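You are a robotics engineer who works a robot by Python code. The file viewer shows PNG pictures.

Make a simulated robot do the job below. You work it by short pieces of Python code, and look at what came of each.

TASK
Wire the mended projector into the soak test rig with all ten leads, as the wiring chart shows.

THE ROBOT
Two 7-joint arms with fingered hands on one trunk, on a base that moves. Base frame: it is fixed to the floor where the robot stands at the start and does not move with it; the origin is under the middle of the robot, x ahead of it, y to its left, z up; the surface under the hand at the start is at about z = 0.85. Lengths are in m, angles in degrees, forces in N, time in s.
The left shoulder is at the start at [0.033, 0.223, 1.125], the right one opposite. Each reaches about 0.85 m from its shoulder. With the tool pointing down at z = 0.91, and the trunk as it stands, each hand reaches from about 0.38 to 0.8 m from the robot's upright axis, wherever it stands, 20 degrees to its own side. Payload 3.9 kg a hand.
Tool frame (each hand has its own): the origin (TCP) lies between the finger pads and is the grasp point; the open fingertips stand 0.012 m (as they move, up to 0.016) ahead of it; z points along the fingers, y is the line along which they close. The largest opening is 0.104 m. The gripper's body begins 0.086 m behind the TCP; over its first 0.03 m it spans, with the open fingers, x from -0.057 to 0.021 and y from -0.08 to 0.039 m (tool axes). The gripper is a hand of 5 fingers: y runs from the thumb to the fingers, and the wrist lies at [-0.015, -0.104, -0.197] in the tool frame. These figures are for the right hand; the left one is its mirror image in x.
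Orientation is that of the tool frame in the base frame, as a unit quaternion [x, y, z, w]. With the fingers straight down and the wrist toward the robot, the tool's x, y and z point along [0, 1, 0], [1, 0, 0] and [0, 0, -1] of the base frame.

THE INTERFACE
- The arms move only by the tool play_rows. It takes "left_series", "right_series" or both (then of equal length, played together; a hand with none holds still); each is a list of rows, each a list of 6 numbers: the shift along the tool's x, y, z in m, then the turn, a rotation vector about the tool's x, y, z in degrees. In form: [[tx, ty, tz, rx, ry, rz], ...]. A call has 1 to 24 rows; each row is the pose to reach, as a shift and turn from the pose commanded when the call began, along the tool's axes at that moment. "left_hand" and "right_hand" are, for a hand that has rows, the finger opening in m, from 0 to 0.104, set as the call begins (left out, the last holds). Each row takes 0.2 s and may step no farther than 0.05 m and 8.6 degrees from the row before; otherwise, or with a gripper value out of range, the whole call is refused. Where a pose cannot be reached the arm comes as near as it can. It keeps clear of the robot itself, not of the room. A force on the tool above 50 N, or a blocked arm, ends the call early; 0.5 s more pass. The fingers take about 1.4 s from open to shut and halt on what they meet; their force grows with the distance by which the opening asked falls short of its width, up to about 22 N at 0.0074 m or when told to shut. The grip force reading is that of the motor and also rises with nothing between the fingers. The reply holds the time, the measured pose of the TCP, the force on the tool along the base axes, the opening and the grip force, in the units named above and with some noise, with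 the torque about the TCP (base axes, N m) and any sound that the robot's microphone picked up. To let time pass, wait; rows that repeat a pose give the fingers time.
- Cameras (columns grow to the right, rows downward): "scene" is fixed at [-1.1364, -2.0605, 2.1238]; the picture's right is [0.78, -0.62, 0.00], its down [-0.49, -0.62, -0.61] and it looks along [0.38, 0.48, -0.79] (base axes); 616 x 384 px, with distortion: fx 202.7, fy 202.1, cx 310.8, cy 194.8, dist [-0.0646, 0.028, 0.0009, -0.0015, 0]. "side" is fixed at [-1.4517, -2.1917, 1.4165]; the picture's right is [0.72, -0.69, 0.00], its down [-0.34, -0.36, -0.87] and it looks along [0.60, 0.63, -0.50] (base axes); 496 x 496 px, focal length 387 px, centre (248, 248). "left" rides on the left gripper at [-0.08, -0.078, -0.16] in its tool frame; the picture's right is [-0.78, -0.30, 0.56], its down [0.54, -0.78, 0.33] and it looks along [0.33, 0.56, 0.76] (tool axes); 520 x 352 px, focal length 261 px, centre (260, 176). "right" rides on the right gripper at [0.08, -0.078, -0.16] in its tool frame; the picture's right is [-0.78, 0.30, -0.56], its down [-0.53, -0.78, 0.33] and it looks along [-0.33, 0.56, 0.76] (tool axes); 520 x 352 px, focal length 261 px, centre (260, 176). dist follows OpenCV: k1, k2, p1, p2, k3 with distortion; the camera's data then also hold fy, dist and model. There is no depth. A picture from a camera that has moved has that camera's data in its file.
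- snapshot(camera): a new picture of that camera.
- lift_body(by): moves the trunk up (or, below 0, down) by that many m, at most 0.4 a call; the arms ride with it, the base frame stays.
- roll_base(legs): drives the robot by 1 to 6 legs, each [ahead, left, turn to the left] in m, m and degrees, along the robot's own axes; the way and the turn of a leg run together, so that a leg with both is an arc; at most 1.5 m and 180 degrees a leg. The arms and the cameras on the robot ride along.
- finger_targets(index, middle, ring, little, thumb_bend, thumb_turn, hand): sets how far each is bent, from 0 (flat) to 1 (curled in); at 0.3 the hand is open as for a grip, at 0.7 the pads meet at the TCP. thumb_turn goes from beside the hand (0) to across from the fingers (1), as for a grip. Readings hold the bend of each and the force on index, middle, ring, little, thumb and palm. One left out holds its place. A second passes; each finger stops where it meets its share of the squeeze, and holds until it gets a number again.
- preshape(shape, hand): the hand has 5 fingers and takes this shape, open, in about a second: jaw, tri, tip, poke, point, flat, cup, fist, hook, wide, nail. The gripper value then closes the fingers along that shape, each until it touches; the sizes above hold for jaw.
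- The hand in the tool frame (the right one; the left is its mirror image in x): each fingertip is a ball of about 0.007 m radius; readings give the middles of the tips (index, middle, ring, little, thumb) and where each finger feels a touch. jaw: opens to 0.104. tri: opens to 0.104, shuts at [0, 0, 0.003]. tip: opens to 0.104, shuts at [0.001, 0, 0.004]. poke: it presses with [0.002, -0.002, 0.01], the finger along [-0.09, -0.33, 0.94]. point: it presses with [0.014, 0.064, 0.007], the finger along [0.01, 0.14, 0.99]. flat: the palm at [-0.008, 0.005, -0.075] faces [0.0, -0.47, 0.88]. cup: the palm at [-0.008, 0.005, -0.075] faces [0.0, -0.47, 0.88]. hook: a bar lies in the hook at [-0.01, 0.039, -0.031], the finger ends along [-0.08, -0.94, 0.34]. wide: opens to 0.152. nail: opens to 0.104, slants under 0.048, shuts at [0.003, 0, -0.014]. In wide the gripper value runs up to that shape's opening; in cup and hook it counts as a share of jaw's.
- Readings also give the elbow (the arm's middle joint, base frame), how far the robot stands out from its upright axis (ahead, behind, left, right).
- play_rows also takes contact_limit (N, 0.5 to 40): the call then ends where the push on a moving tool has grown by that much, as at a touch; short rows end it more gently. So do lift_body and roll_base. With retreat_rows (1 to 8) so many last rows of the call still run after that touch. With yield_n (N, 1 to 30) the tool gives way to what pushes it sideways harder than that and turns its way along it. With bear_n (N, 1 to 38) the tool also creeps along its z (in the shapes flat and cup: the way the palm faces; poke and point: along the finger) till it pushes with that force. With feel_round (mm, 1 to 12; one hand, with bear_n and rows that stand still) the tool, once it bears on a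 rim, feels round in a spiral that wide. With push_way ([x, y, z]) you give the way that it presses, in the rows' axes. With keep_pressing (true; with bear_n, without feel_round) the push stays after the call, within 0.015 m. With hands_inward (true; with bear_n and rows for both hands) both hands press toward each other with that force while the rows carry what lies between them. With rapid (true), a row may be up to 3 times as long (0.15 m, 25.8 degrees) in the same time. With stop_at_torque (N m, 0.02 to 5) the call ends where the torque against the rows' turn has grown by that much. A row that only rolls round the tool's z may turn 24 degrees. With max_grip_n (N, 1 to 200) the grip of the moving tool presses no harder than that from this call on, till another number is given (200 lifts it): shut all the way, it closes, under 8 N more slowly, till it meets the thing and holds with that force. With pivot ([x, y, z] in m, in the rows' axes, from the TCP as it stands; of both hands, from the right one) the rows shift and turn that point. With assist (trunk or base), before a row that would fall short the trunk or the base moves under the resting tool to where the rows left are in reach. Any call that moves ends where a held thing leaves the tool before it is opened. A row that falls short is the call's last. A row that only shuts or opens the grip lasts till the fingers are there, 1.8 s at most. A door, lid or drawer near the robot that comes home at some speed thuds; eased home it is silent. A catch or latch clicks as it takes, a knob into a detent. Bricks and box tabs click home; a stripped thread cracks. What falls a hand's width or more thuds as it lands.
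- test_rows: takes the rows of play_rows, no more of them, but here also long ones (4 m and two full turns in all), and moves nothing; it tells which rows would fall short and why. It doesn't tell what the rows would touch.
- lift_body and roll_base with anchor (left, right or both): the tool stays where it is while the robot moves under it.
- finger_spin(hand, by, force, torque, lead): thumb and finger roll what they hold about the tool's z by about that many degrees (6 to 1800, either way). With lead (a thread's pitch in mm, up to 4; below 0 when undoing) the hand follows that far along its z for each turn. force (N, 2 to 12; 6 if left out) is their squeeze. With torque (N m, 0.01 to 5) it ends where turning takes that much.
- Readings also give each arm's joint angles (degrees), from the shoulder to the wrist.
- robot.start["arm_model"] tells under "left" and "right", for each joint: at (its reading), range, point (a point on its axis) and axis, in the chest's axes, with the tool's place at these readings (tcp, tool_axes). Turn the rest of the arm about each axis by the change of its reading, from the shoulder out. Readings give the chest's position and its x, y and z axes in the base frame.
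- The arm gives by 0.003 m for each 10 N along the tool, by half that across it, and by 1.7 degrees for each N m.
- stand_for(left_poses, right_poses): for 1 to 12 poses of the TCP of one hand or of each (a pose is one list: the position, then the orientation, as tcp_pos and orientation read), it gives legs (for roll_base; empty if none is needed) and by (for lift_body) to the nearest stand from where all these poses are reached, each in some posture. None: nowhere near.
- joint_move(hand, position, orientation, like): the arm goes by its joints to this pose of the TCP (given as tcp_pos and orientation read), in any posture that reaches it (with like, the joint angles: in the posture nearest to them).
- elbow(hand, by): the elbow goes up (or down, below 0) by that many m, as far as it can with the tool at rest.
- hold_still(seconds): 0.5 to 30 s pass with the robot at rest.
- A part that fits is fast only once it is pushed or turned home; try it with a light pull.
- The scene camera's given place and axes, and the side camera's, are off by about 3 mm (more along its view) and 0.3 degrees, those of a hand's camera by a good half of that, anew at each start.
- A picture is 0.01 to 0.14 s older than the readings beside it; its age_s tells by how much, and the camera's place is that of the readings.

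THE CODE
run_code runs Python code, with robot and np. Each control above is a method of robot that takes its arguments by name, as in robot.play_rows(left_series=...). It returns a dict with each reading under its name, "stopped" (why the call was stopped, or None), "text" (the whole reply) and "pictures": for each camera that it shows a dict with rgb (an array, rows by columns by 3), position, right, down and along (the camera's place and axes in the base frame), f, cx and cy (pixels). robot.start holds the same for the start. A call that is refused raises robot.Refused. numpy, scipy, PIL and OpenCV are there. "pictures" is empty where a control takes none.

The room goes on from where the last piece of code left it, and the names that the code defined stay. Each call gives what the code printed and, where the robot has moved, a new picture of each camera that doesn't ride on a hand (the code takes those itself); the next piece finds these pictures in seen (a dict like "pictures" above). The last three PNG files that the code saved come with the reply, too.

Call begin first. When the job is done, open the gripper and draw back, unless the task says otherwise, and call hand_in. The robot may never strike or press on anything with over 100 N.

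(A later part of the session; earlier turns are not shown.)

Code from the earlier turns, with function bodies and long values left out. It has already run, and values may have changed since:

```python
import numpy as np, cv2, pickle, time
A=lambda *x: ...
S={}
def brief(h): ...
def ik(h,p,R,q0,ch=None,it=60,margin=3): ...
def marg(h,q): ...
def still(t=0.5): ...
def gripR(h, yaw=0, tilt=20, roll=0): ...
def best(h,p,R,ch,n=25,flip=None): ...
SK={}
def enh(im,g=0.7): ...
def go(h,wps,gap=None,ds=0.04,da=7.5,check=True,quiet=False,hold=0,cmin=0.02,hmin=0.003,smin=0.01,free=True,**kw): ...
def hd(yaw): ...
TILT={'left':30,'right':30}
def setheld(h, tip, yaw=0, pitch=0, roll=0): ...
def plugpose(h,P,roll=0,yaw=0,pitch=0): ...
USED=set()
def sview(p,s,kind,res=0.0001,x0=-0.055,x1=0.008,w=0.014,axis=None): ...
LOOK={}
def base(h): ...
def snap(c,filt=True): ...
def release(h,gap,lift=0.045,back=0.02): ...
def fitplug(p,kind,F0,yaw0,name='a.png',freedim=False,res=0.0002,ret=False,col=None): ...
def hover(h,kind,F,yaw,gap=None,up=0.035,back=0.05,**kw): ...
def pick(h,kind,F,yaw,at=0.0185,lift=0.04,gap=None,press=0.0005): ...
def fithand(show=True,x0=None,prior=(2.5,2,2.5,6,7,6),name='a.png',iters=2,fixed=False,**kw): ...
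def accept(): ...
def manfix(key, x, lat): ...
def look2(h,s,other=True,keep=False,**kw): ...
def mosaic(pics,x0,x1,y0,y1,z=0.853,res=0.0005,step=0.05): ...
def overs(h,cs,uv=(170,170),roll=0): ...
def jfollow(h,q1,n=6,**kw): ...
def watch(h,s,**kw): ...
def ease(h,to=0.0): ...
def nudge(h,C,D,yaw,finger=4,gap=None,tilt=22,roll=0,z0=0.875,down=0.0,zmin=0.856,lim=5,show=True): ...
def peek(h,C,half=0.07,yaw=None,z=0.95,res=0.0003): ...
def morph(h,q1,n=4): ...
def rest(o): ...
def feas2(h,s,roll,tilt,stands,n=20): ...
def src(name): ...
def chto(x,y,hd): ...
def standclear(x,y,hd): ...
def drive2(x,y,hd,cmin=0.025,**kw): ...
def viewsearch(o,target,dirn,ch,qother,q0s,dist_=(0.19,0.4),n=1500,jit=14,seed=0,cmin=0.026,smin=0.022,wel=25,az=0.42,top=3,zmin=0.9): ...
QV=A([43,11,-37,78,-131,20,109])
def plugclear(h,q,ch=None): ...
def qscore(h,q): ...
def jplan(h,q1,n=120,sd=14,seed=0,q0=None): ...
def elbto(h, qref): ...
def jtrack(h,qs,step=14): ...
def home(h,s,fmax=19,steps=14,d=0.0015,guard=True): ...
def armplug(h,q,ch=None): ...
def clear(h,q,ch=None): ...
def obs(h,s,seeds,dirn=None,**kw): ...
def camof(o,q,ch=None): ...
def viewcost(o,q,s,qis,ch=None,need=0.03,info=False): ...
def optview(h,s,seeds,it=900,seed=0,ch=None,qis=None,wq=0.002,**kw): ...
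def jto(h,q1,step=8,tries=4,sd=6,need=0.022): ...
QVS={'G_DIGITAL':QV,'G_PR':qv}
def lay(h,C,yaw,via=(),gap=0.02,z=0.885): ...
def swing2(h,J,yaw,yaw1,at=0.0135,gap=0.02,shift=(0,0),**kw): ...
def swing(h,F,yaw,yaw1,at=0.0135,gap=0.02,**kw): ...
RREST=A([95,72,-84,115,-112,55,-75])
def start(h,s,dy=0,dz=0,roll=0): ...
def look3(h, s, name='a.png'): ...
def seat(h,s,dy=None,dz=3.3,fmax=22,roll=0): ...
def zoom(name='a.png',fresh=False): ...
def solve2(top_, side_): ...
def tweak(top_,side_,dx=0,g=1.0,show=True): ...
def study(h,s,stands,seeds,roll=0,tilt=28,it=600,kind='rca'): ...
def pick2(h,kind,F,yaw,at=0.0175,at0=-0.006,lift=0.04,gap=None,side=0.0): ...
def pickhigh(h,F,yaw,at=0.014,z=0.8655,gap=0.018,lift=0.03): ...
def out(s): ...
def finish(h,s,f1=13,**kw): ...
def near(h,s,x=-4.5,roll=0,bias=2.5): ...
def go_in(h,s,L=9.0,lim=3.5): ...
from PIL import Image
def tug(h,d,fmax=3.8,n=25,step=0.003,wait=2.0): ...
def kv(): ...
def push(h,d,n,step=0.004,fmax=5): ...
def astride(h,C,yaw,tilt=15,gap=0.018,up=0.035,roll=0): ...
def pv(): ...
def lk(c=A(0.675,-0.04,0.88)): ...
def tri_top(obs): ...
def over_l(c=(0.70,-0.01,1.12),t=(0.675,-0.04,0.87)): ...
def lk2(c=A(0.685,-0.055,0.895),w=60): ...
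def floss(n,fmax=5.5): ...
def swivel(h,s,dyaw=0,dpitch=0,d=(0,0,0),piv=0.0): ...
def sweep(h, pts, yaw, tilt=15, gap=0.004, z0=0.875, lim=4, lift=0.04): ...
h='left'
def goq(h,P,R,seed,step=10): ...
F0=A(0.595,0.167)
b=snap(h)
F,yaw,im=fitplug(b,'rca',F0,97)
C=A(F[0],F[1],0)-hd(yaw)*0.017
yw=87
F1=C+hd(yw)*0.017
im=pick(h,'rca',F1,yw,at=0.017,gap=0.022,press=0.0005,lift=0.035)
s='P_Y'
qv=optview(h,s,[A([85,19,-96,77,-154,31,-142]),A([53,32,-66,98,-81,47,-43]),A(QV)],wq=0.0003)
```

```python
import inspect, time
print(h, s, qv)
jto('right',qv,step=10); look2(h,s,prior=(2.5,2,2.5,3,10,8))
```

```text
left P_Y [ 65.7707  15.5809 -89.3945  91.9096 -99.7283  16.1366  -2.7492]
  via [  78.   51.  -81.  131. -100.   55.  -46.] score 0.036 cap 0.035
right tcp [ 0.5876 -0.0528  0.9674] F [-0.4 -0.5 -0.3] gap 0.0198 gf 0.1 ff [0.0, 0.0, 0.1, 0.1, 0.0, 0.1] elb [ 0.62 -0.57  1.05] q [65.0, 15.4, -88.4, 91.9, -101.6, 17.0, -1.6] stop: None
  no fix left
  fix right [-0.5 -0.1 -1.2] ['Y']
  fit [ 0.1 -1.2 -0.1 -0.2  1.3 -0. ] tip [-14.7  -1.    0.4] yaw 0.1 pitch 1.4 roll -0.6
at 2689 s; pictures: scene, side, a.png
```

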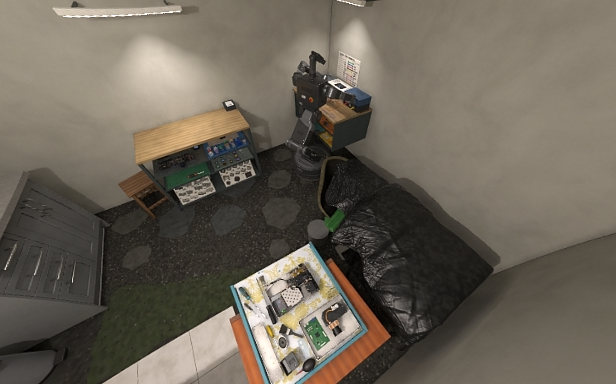

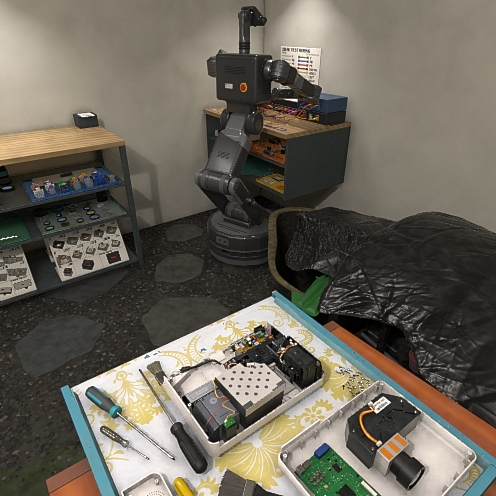

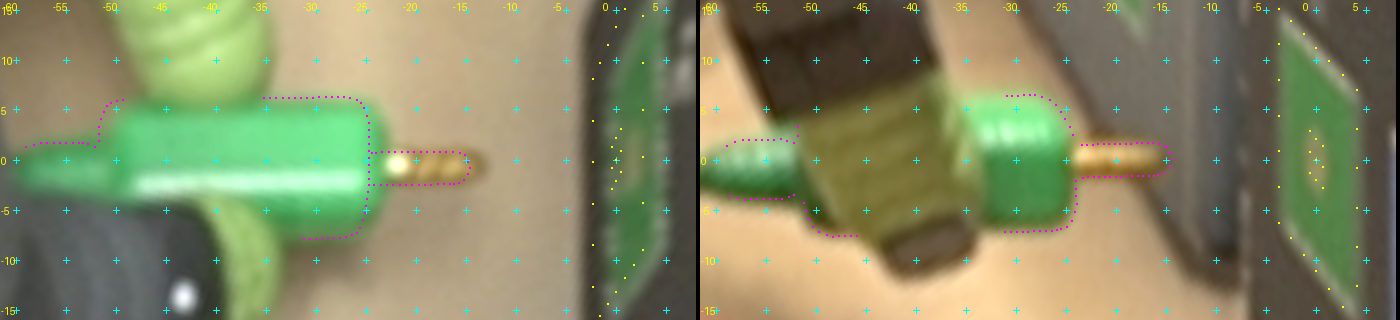

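```python
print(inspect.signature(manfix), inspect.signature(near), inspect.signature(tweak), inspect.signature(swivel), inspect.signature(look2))
manfix('b',1.8,0); fithand(prior=(2.5,2,2.5,3,10,8),name='b.png'); near(h,s,x=-5)
```

```text
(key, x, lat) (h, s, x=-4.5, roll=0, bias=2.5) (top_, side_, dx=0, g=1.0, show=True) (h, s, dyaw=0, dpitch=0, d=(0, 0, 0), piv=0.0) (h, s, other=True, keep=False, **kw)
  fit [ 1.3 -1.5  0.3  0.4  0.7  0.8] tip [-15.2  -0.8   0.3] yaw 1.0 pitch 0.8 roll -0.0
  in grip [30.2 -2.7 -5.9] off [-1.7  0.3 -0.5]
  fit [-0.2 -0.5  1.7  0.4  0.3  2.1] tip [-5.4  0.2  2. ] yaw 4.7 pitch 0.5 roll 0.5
at 2692 s; pictures: scene, side, b.png, a.png
```

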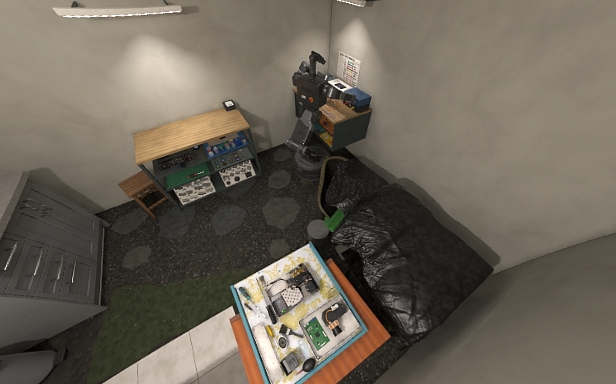

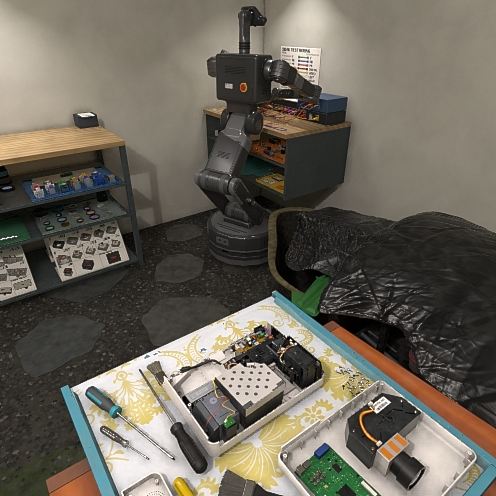

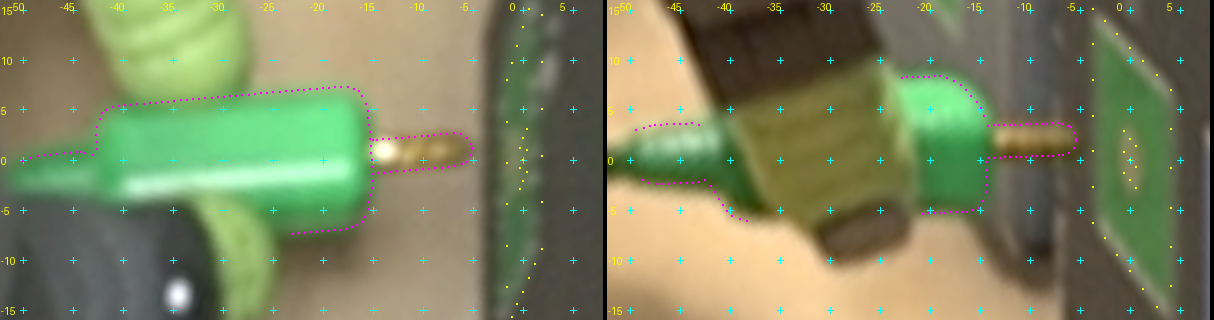

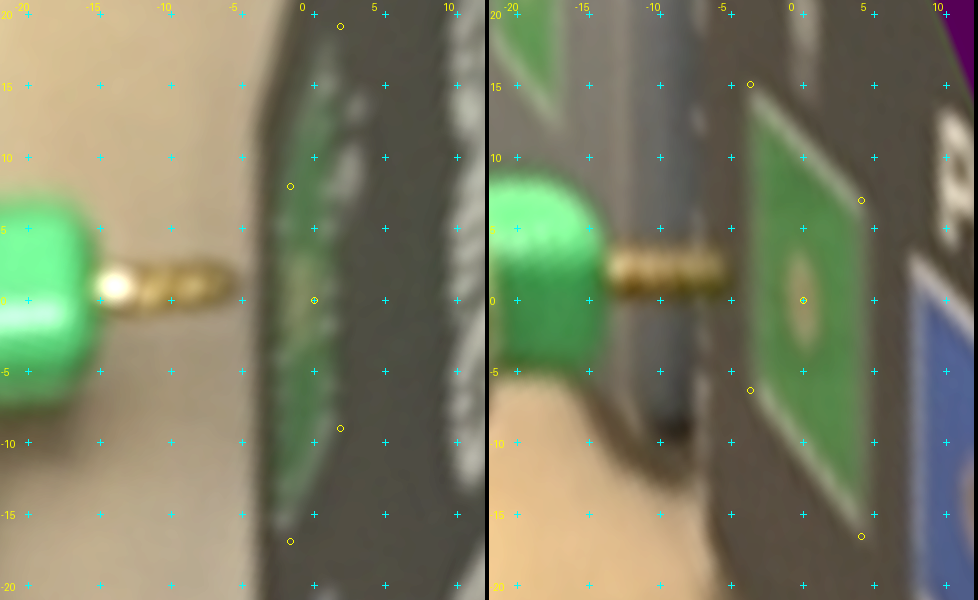

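```python
accept(); tweak(0.9,2.2,show=True)
```

```text
in grip [30.  -2.4 -4. ] off [-2.3  0.1 -0.7]
move 0.04 -2.22
at 2693 s; pictures: scene, side, a.png
```

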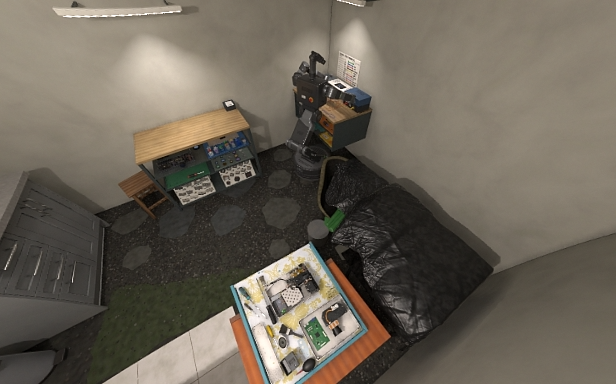

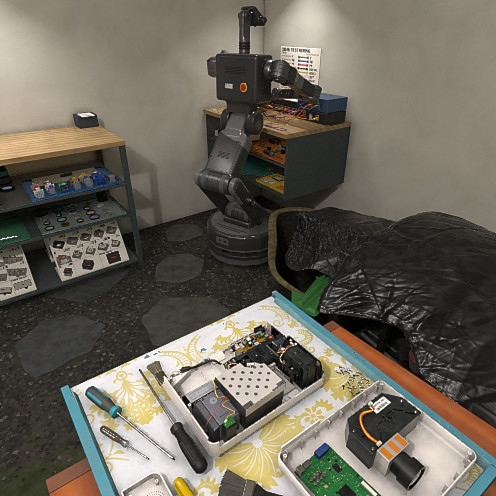

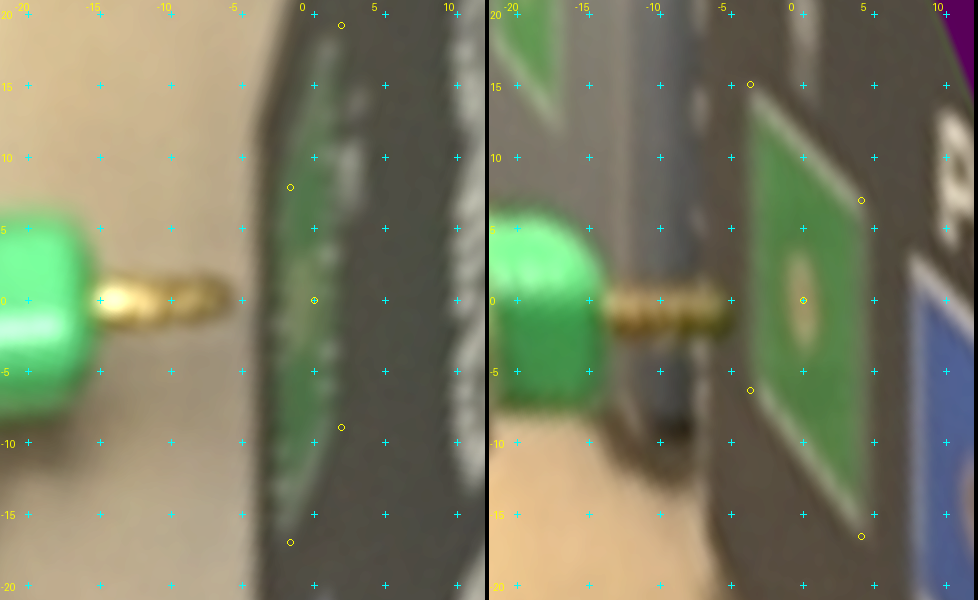

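```python
tweak(0.0,-0.7,show=False); go_in(h,s,lim=4.5)
```

```text
move -0.35 0.82
0 read [-1.7  0.4  0.4] F [-0.7  0.   0.6] gf 10.0
1 read [-0.  -0.1 -0.3] F [-1.6 -0.5  0. ] gf 9.8
2 read [1.9 0.2 0. ] F [-3.8 -1.4 -0.1] gf 22.4
3 read [ 2.7  0.  -0.8] F [-4.4 -1.1  0.2] gf 21.9
4 read [ 2.8  0.5 -0.1] F [-4.5 -1.   0.1] gf 21.6
at 2699 s; pictures: scene, side, a.png
```

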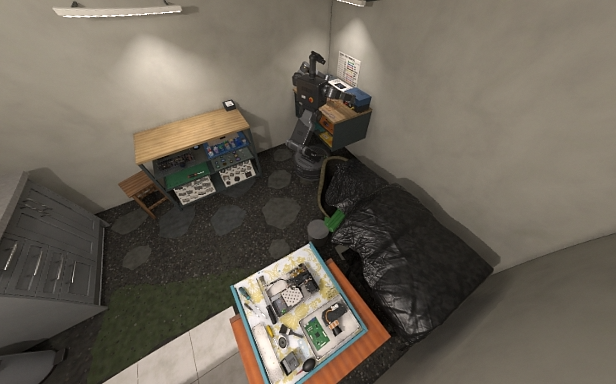

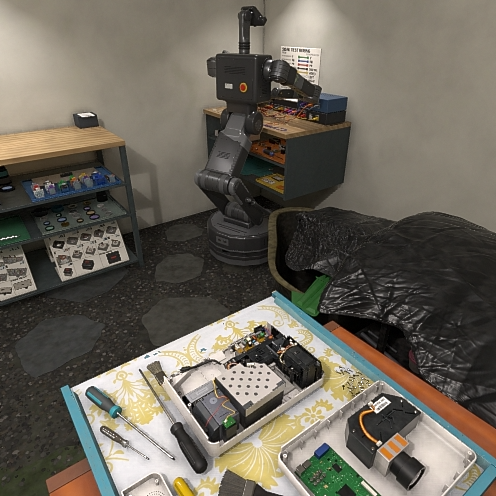

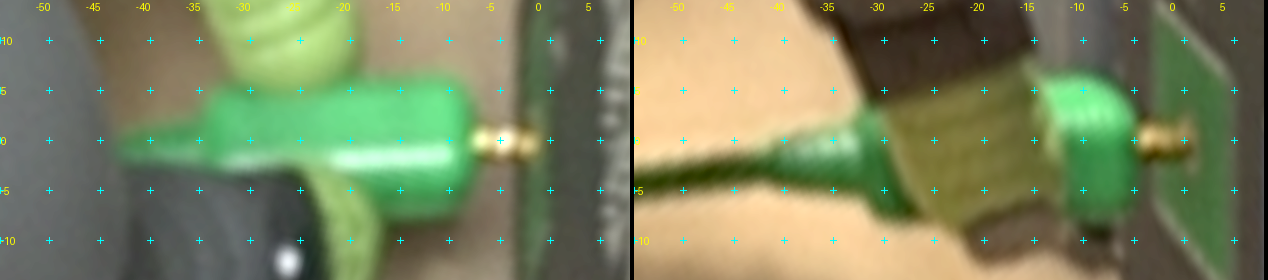

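```python
P,R=base(h); go(h,(P+A(0,-0.0005,0),R),check=False,free=False,quiet=True,hold=1)
print(home(h,s,fmax=13,steps=8,guard=False)); look3(h,s)
```

```text
0 read [ 3.9  0.8 -1.7] F [-6.8 -0.7  0.1] gf 22.3
1 read [5.1 0.5 0.3] F [-7.5 -0.8  1. ] gf 21.9
2 read [ 5.6  0.6 -0.2] F [-9.1 -1.1  1.3] gf 22.6
3 read [6.8 0.9 0. ] F [-11.1   0.3   1.9] gf 22.4
  >> heard: snap
4 read [11.2  0.7 -0.5] F [-8.4 -0.7  1.5] gf 22.1
5 read [11.3  0.9 -0.2] F [-9.3 -1.1  1.6] gf 22.6
True
at 2704 s; pictures: scene, side, a.png
```

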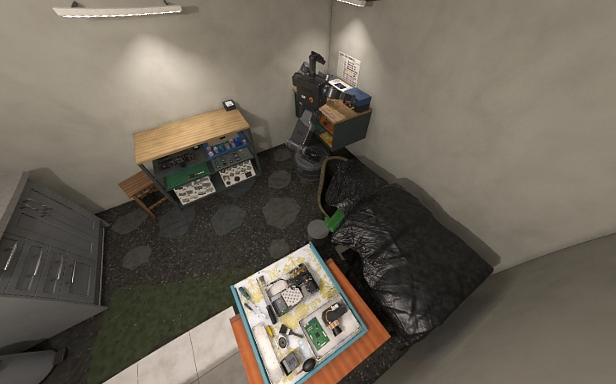

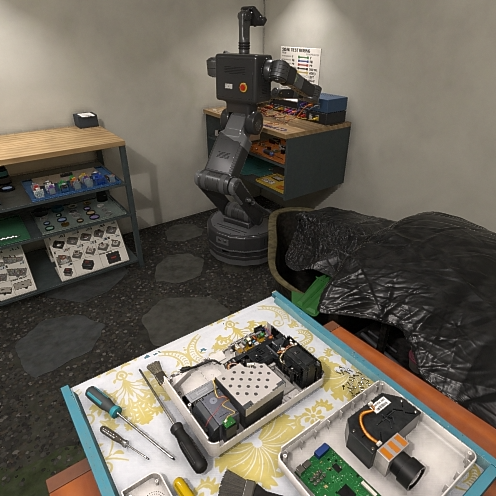

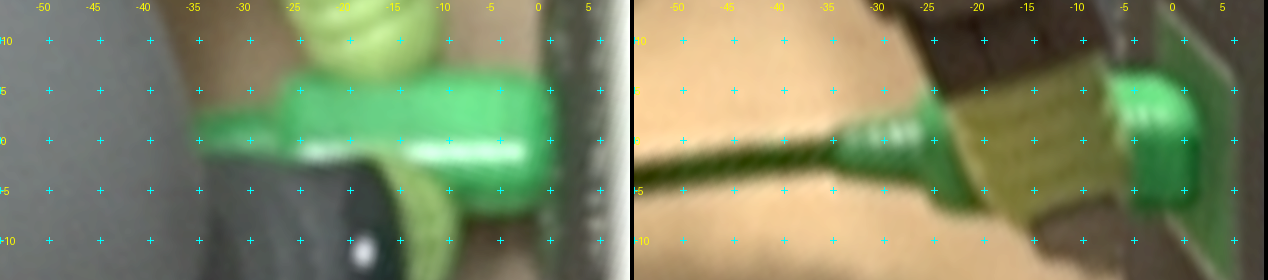

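```python
USED.add(s); release(h,0.019,**out(s)); look3(h,s,name='b.png'); print(len(USED))
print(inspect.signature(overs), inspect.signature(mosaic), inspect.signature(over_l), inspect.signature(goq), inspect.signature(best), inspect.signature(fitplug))
brief('left')
```

```text
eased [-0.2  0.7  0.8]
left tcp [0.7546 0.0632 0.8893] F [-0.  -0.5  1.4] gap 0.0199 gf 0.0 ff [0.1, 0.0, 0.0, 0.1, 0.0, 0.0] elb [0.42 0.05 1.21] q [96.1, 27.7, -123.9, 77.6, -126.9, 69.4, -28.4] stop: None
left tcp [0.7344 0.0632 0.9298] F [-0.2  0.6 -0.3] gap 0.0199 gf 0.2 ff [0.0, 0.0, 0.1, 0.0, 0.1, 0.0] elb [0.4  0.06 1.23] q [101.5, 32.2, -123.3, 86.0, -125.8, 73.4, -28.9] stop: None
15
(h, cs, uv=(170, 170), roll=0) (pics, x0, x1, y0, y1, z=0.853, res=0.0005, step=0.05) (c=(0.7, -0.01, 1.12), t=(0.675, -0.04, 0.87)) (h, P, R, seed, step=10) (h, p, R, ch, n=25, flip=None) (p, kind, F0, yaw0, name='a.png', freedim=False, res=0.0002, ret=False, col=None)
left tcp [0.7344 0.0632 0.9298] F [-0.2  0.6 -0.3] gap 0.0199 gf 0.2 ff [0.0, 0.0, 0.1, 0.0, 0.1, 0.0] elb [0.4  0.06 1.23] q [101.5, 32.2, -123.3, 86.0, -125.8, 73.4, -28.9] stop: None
at 2711 s; pictures: scene, side, b.png
```

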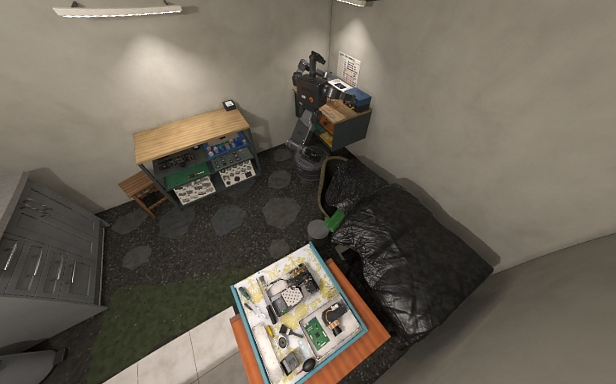

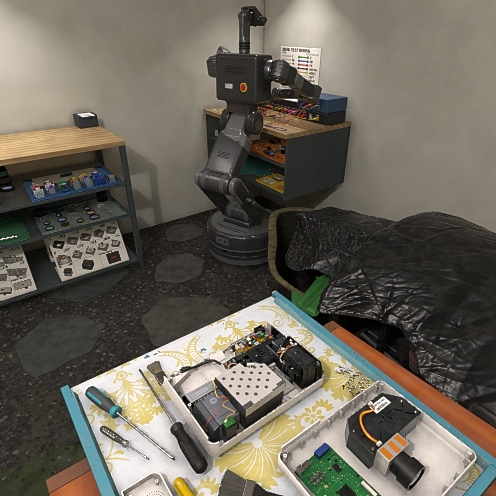

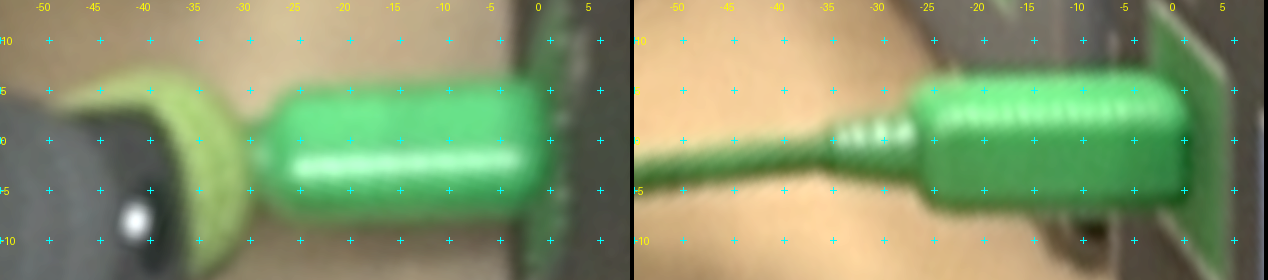

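```python
jto('right',A(RREST),step=10)
P,R=base('left'); go('left',(P+A(-0.03,0,0.05),R),quiet=True)
p1=over_l((0.58,0.10,1.12),(0.57,0.12,0.86))
mosaic([p1],0.38,0.80,-0.15,0.36).save('a.png'); Image.fromarray(p1['rgb']).resize((1040,704)).save('b.png')
```

```text
via [  86.   39.  -90.  100. -110.   24.  -32.] score 0.043 cap 0.032
right tcp [ 0.8185 -0.4664  1.11  ] F [-0.   0.2  0.6] gap 0.0198 gf 0.1 ff [0.1, 0.1, 0.0, 0.0, 0.0, 0.0] elb [ 0.54 -0.85  1.2 ] q [94.5, 72.0, -83.3, 115.5, -112.4, 55.3, -74.6] stop: None
at 2728 s; pictures: scene, side, a.png, b.png
```

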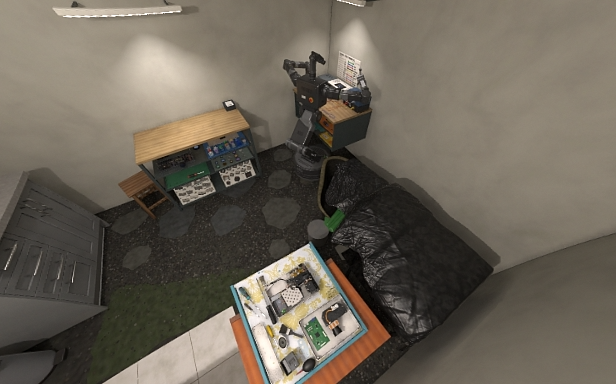

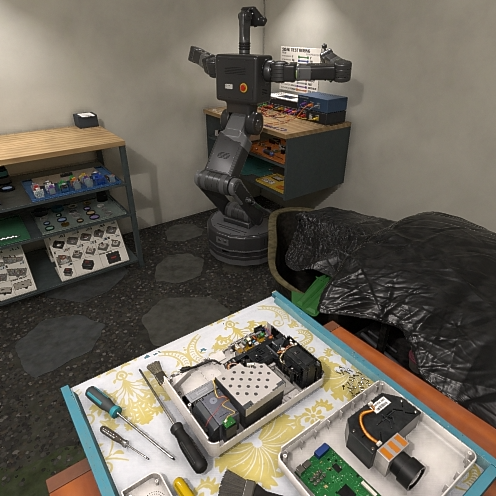

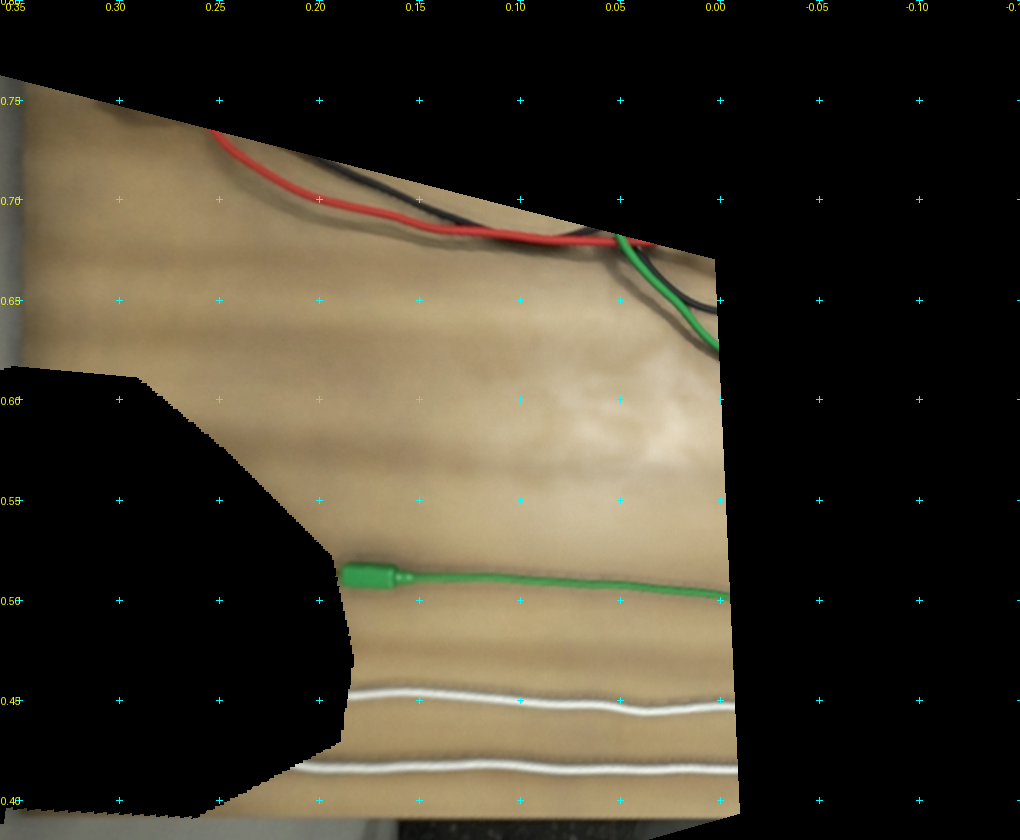

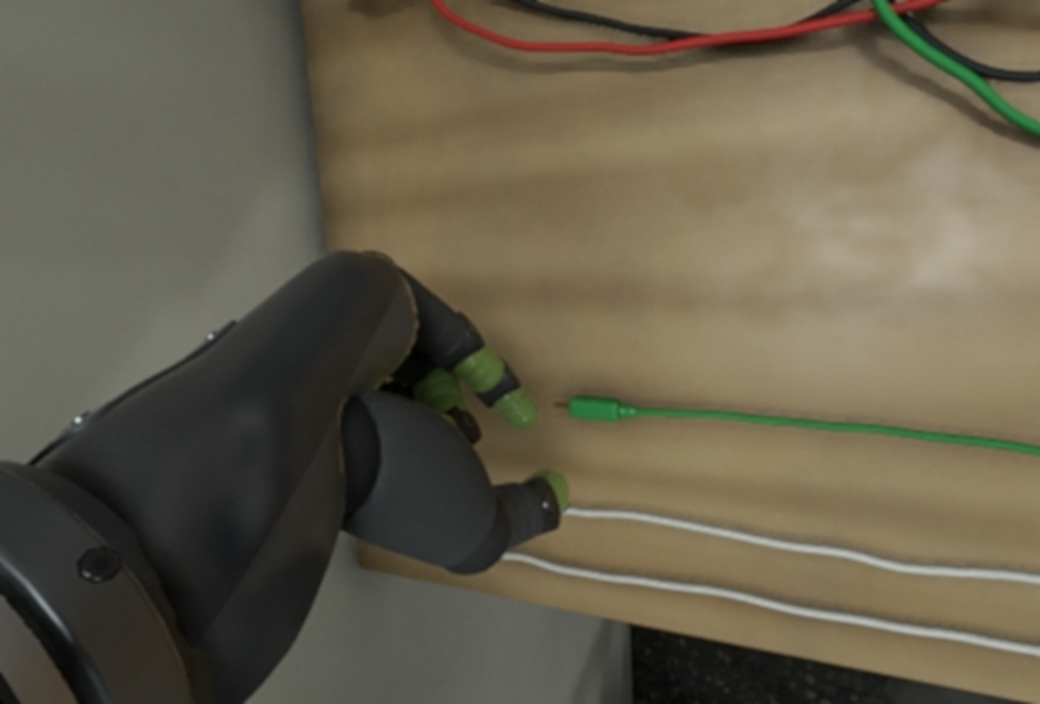

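```python
h='left'; TILT[h]=27; F=(0.512,0.189); 
seed=A([97,40,-131,80,-95,96,20])
for yw in (80,83,86,89):
    R=gripR(h,yw,27); P=A(F[0],F[1],0.8625)-hd(yw)*0.017
    r=ik(h,P,R,seed); print(yw,np.round(r[0]),r[1:],marg(h,r[0]))
print(S['left_joint angles'])
```

```text
80 [  98.   42. -132.   82.  -96.   95.   20.] (np.float64(5.856920388579125e-07),) 15.354238606477452
83 [  97.   41. -131.   80.  -94.   96.   20.] (np.float64(8.996683178734369e-05),) 16.044046414023256
86 [  96.   40. -130.   77.  -93.   97.   21.] (np.float64(8.125595018777051e-07),) 16.70277352826173
89 [  96.   40. -130.   75.  -91.   98.   22.] (np.float64(3.3915832705145343e-06),) 17.184438390079734
[112.0, 62.6, -123.4, 82.4, -86.3, 72.3, -150.6]
at 2728 s; pictures: none, as the robot has not moved
```

```python
yw=85; R=gripR(h,yw,27); P=A(F[0],F[1],0.8625+0.075)-hd(yw)*0.05
goq(h,P,R,seed); brief(h)
Ff=hover(h,'rca',F,yw,gap=0.022); print(Ff)
```

```text
target [ 106.   43. -129.   89.  -89.  105.   25.] 0.0002 10
  via [ 110.   52. -122.   86.  -91.   91.  -55.] score 0.053 cap 0.045
left tcp [0.5061 0.1361 0.9369] F [ 0.4 -0.1  0.1] gap 0.0199 gf 0.1 ff [0.0, 0.0, 0.1, 0.1, 0.1, 0.1] elb [0.34 0.1  1.24] q [105.9, 43.4, -127.8, 89.2, -89.7, 106.0, 25.0] stop: None
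left tcp [0.5067 0.1401 0.9376] F [ 0.6  0.3 -0.4] gap 0.0199 gf 0.1 ff [0.0, 0.0, 0.0, 0.0, 0.0, 0.0] elb [0.34 0.1  1.24] q [105.9, 43.3, -127.8, 88.5, -89.8, 106.0, 24.5] stop: None
left tcp [0.5069 0.1398 0.8972] F [ 0.3  1.3 -0.3] gap 0.0227 gf 0.1 ff [0.1, 0.0, 0.0, 0.0, 0.0, 0.0] elb [0.35 0.1  1.22] q [101.0, 42.2, -128.1, 86.6, -91.8, 101.9, 26.0] stop: None
  plug front [0.5143 0.1865 0.8561] yaw 87.1 score 172 []
(array([0.5143, 0.1865, 0.8561]), np.float64(87.13324655327845), <PIL.Image.Image image mode=RGB size=358x358 at 0x7F2A04779810>)
at 2747 s; pictures: scene, side, a.png
```

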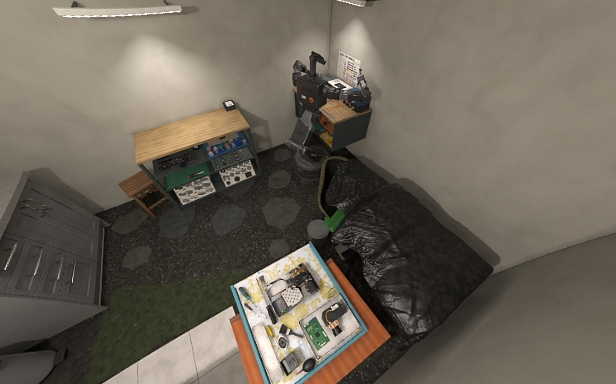

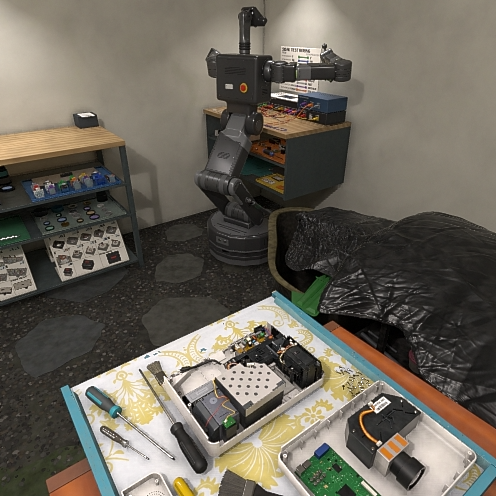

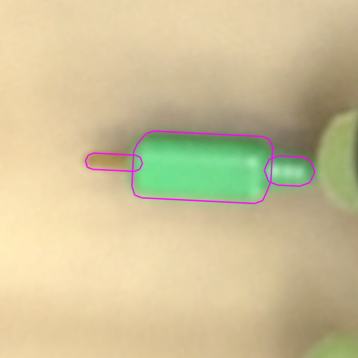

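```python
F,yaw=Ff[0],Ff[1]; yw=87
C=A(F[0],F[1],0)-hd(yaw)*0.017
pick(h,'rca',C+hd(yw)*0.017,yw,at=0.017,gap=0.022,press=0.0005,lift=0.04).save('a.png')
setheld(h,(29.5,-2,-6),yaw=-3); print(S['left_finger forces'] if 'left_finger forces' in S else [k for k in S if 'left' in k]); brief(h)
```

```text
>> stopped in row 10 (left hand): the force on the tool changed by as much as was asked; the commanded pose now lies on the row's line, as far along as the tool got
left tcp [0.5135 0.1671 0.8634] F [-0.6  0.3  2.2] gap 0.0214 gf 0.0 ff [0.1, 0.0, 0.1, 0.1, 1.3, 0.0] elb [0.36 0.09 1.2 ] q [95.5, 40.4, -128.3, 76.7, -92.9, 98.2, 21.5] stop: stopped in row 10 (left hand): the force on the tool changed by as much as was asked; the commanded pose now lies on the row's line, as far along as the tool got
left tcp [0.5136 0.1681 0.8628] F [1.3 0.4 2.2] gap 0.0098 gf 3.0 ff [2.5, 0.0, 0.1, 0.0, 4.2, 0.0] elb [0.36 0.09 1.2 ] q [95.4, 40.4, -128.3, 76.6, -92.9, 98.1, 21.5] stop: None
left tcp [0.5135 0.1684 0.8625] F [ 0.8 -0.3  0.9] gap 0.0102 gf 10.4 ff [9.0, 0.0, 0.1, 0.1, 9.9, 0.0] elb [0.36 0.09 1.2 ] q [95.4, 40.4, -128.3, 76.6, -92.9, 98.1, 21.5] stop: None
left tcp [0.5132 0.1686 0.9002] F [-0.   0.1 -0.3] gap 0.0102 gf 10.1 ff [9.0, 0.0, 0.0, 0.0, 9.1, 0.0] elb [0.35 0.1  1.22] q [100.0, 42.3, -127.5, 79.5, -92.0, 102.2, 21.0] stop: None
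[9.0, 0.0, 0.0, 0.0, 9.0, 0.0]
left tcp [0.514  0.1685 0.9001] F [ 0.3 -0.8 -0.1] gap 0.0102 gf 10.3 ff [9.0, 0.0, 0.0, 0.0, 9.0, 0.0] elb [0.35 0.1  1.22] q [99.9, 42.3, -127.5, 79.4, -92.0, 102.2, 20.9] stop: None
at 2757 s; pictures: scene, side, a.png
```

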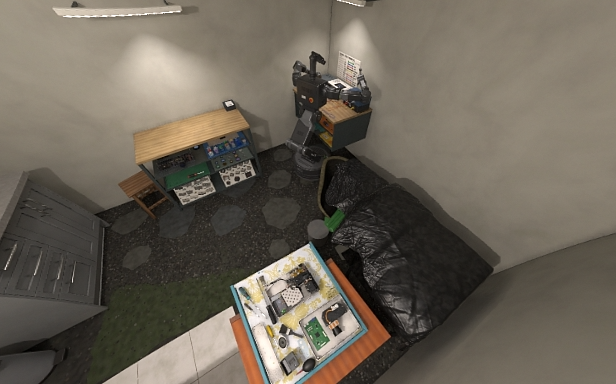

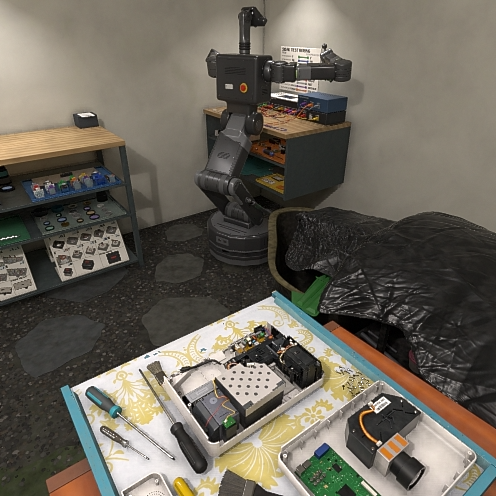

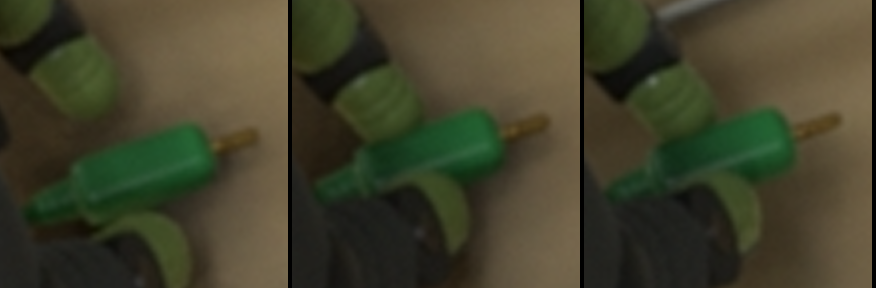

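```python
s='G_Y'; LOOK.clear(); print(SK[s], SK['G_PB'], SK['P_PB'])
q0=A(S['left_joint angles'])
for x in (-0.06,-0.015,0.012):
    P,R=plugpose(h,SK[s]+A(x,0,0)); r=ik(h,P,R,A([96,28,-124,78,-127,69,-28])); print(x,P.round(3),np.round(r[0]),r[1],marg(h,r[0]))
qis=[ik(h,*plugpose(h,SK[s]+A(x,0,0)),A([96,28,-124,78,-127,69,-28]))[0] for x in (-0.015,0.012)]
CAMZ=0.925
t0=time.time(); qv2=optview(h,s,[qv,A(QV),A(QVS['G_PR'])],qis=qis); print(qv2.round(),time.time()-t0)
```

```text
[0.7745 0.1525 0.8836] [0.7745 0.1988 0.8836] [0.7745 0.0266 0.8834]
-0.06 [0.685 0.153 0.89 ] [ 100.   45. -129.   87. -133.   61.  -32.] 3.340140610458169e-06 18.364721031368845
-0.015 [0.73  0.153 0.89 ] [  97.   38. -126.   75. -128.   59.  -37.] 2.0403228675767543e-06 20.941846852858987
0.012 [0.757 0.153 0.89 ] [  95.   33. -125.   67. -125.   57.  -41.] 3.2959199318394173e-06 22.402737093625376
   cost 7.24 pen 0.00 D 0.33 el 16 az 22 uv [59. 53.] cl [0.059 0.056 0.051 0.03  0.048] q [  56.   -1.  -81.   79. -135.   18.   20.] cam [ 0.648 -0.142  0.973]
   cost 7.12 pen 0.00 D 0.32 el 15 az 18 uv [58. 55.] cl [0.056 0.105 0.031 0.157 0.044] q [  45.  -11.  -34.   68. -121.   17.   71.] cam [ 0.67  -0.146  0.969]
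   cost 6.97 pen 0.00 D 0.30 el 19 az 16 uv [60. 54.] cl [0.04  0.061 0.057 0.12  0.056] q [  52.  -15.  -28.   50. -130.   16.  100.] cam [ 0.687 -0.123  0.981]
[  56.   -1.  -81.   79. -135.   18.   20.] 28.709669589996338
at 2757 s; pictures: none, as the robot has not moved
```

```python
w=[(A(0.53,0.165,0.915),gripR(h,80,27)),(A(0.58,0.16,0.915),gripR(h,45,27)),(A(0.64,0.155,0.91),gripR(h,10,27)),plugpose(h,SK[s]+A(-0.05,0,0.008)),plugpose(h,SK[s]+A(-0.015,0,0))]
r=go(h,w,ds=0.015,da=6,contact_limit=4); still(); brief(h)
if not r['stopped']:
    jto('right',qv2,step=10); look2(h,s,prior=(2.5,2,2.5,3,10,8))
```

```text
left tcp [0.7291 0.1539 0.8884] F [-0.1  0.6  0.9] gap 0.0096 gf 10.0 ff [8.5, 0.0, 0.0, 0.0, 8.7, 0.0] elb [0.36 0.09 1.19] q [97.1, 39.6, -122.5, 77.0, -129.3, 61.5, -39.0] stop: None
left tcp [0.7291 0.1538 0.8884] F [-0.  -0.7  0.6] gap 0.0096 gf 10.0 ff [8.7, 0.1, 0.0, 0.0, 8.6, 0.0] elb [0.36 0.09 1.19] q [97.1, 39.6, -122.5, 77.0, -129.3, 61.5, -39.0] stop: None
  via [  80.   35.  -81.   98. -126.   39.  -19.] score 0.024 cap 0.016
right tcp [0.5666 0.0357 0.9586] F [-0.7  0.9  0.2] gap 0.0198 gf 0.1 ff [0.0, 0.0, 0.1, 0.0, 0.0, 0.0] elb [ 0.58 -0.49  0.99] q [56.2, -0.9, -80.3, 79.6, -133.9, 18.5, 18.0] stop: None
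  no fix left
  fix right [-1.3  0.3 -0.1] ['Y', 'PB']
  fit [-0.1  0.4  0.6  0.1  1.4  3.8] tip [-15.1   2.9   0.8] yaw 3.8 pitch 1.1 roll 0.1
at 2784 s; pictures: scene, side, a.png
```

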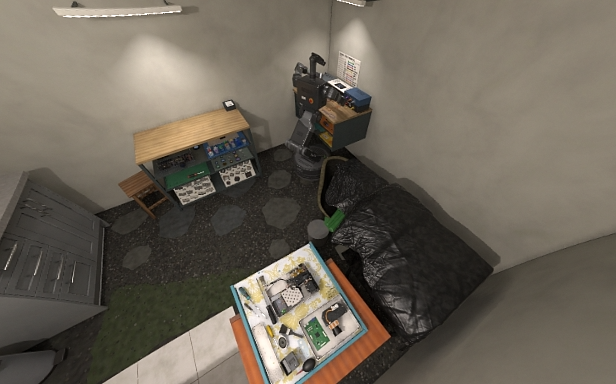

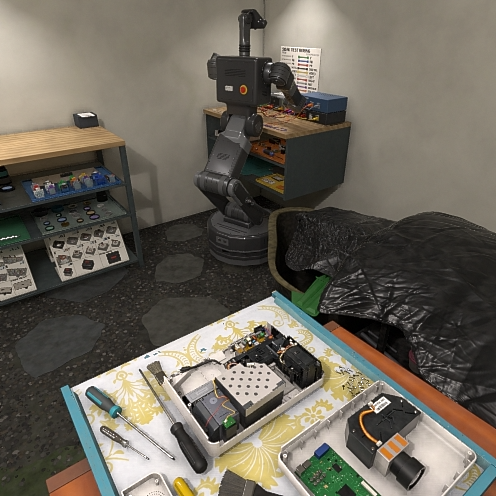

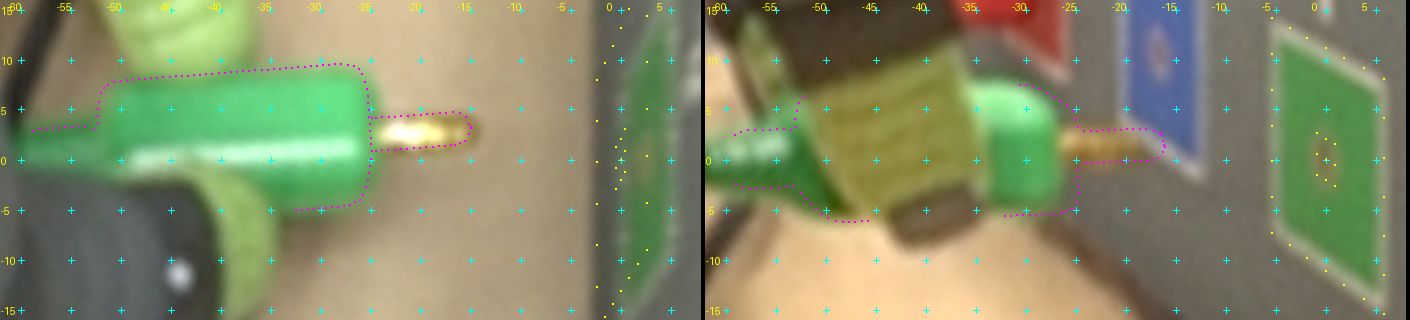

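```python
manfix('b',2.4,-0.5); fithand(prior=(2.5,2,2.5,3,10,8),name='b.png'); near(h,s,x=-5)
```

```text
fit [ 0.4  0.2  1.1 -0.1  1.1  3.5] tip [-16.9   3.1   0.9] yaw 3.5 pitch 0.8 roll -0.1
  in grip [30.  -0.5 -4.5] off [-2.3  1.1 -0.2]
  fit [ 0.3 -0.3  0.3 -0.   0.1 -0.1] tip [-5.1 -0.4  0.5] yaw 2.4 pitch 0.2 roll 0.1
at 2786 s; pictures: scene, side, b.png, a.png
```

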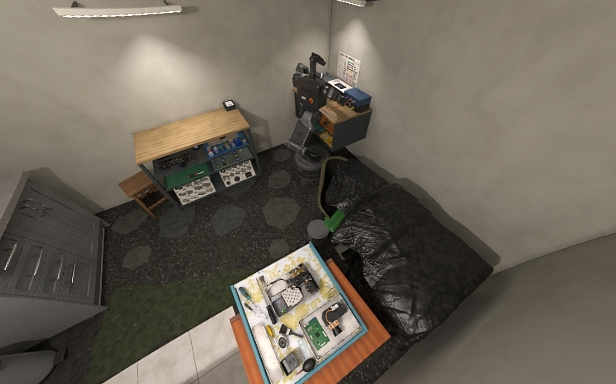

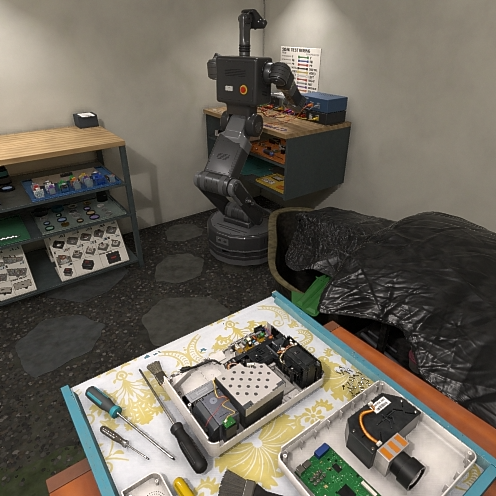

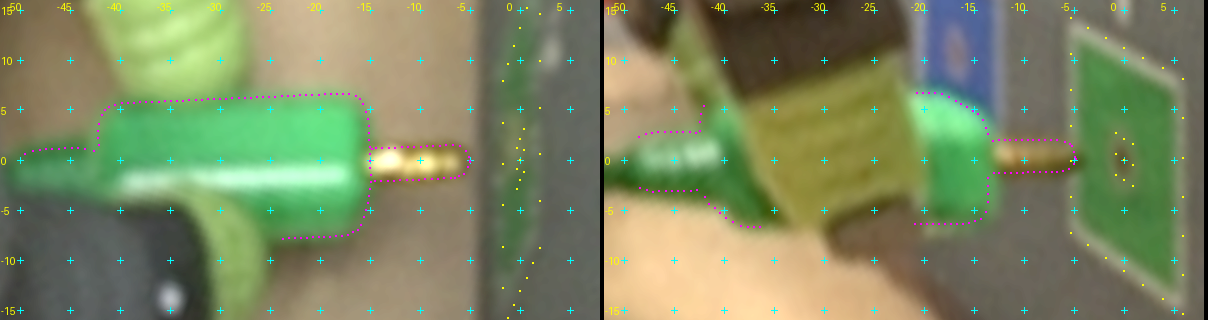

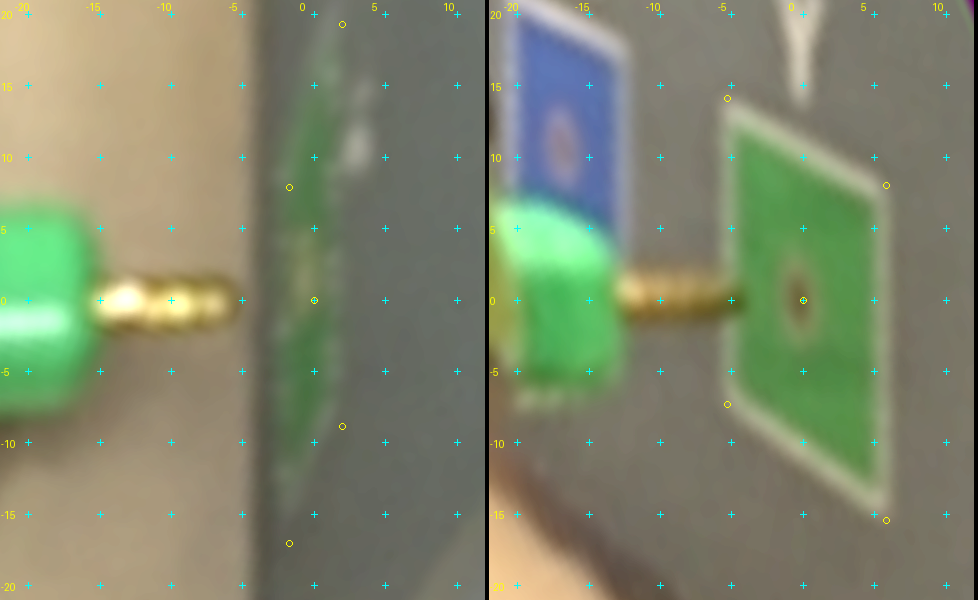

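```python
accept(); tweak(-1.6,0.1,show=True)
b=snap(h); b['position']=b['position']+LOOK['off']
enh(sview(b,s,'top',x0=-0.012,w=0.022),0.8).save('b.png')
```

```text
in grip [30.2 -0.9 -4.1] off [-2.5  1.2 -0.7]
move 1.86 -0.6
at 2787 s; pictures: scene, side, a.png, b.png
```

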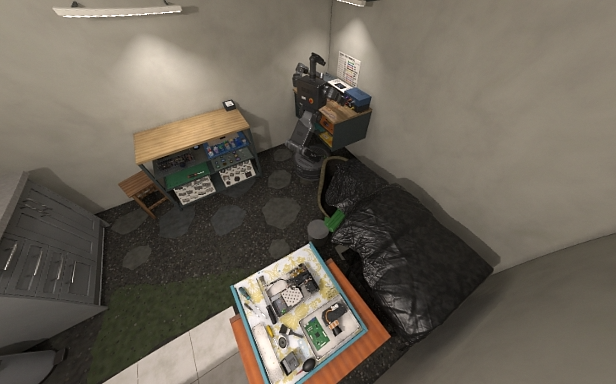

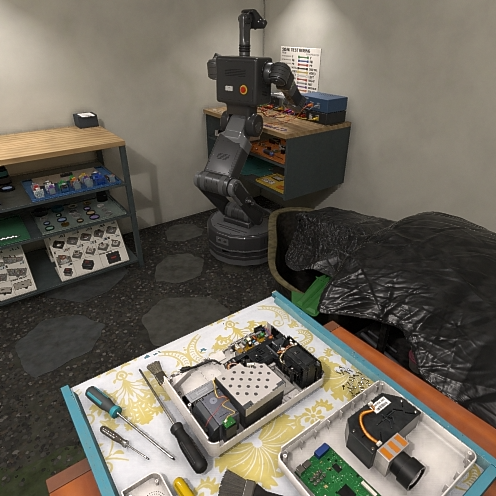

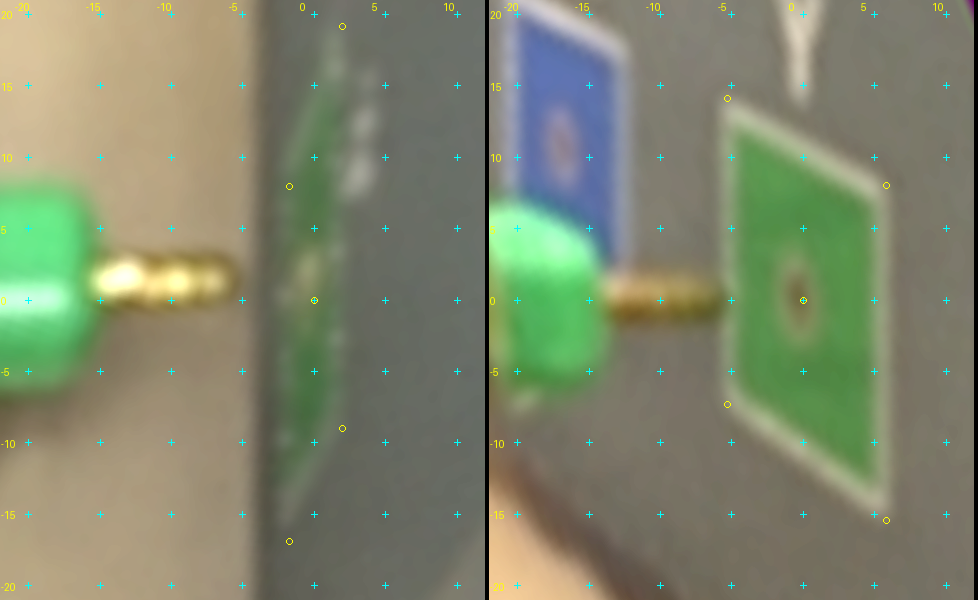

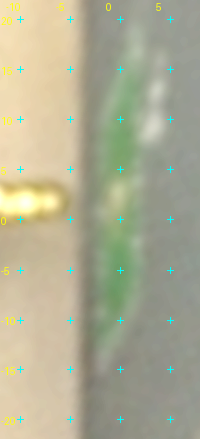

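```python
tweak(0.3,-0.1,show=False); go_in(h,s,lim=4.5)
```

```text
move -0.39 0.2
0 read [-0.4  0.7 -0.3] F [-1.   0.4 -0.3] gf 10.2
1 read [1.2 0.  0.1] F [-2.7  0.4 -0.3] gf 22.2
2 read [ 4.  -0.2 -0.1] F [-2.7  0.2  0.2] gf 21.7
3 read [ 2.6  0.1 -0.3] F [-3.7 -0.5  1. ] gf 21.4
4 read [ 3.1  0.5 -0.7] F [-4.3 -0.4  0. ] gf 22.1
5 read [ 3.3 -0.3 -1. ] F [-7.2 -1.   1.7] gf 22.0
at 2794 s; pictures: scene, side, a.png
```

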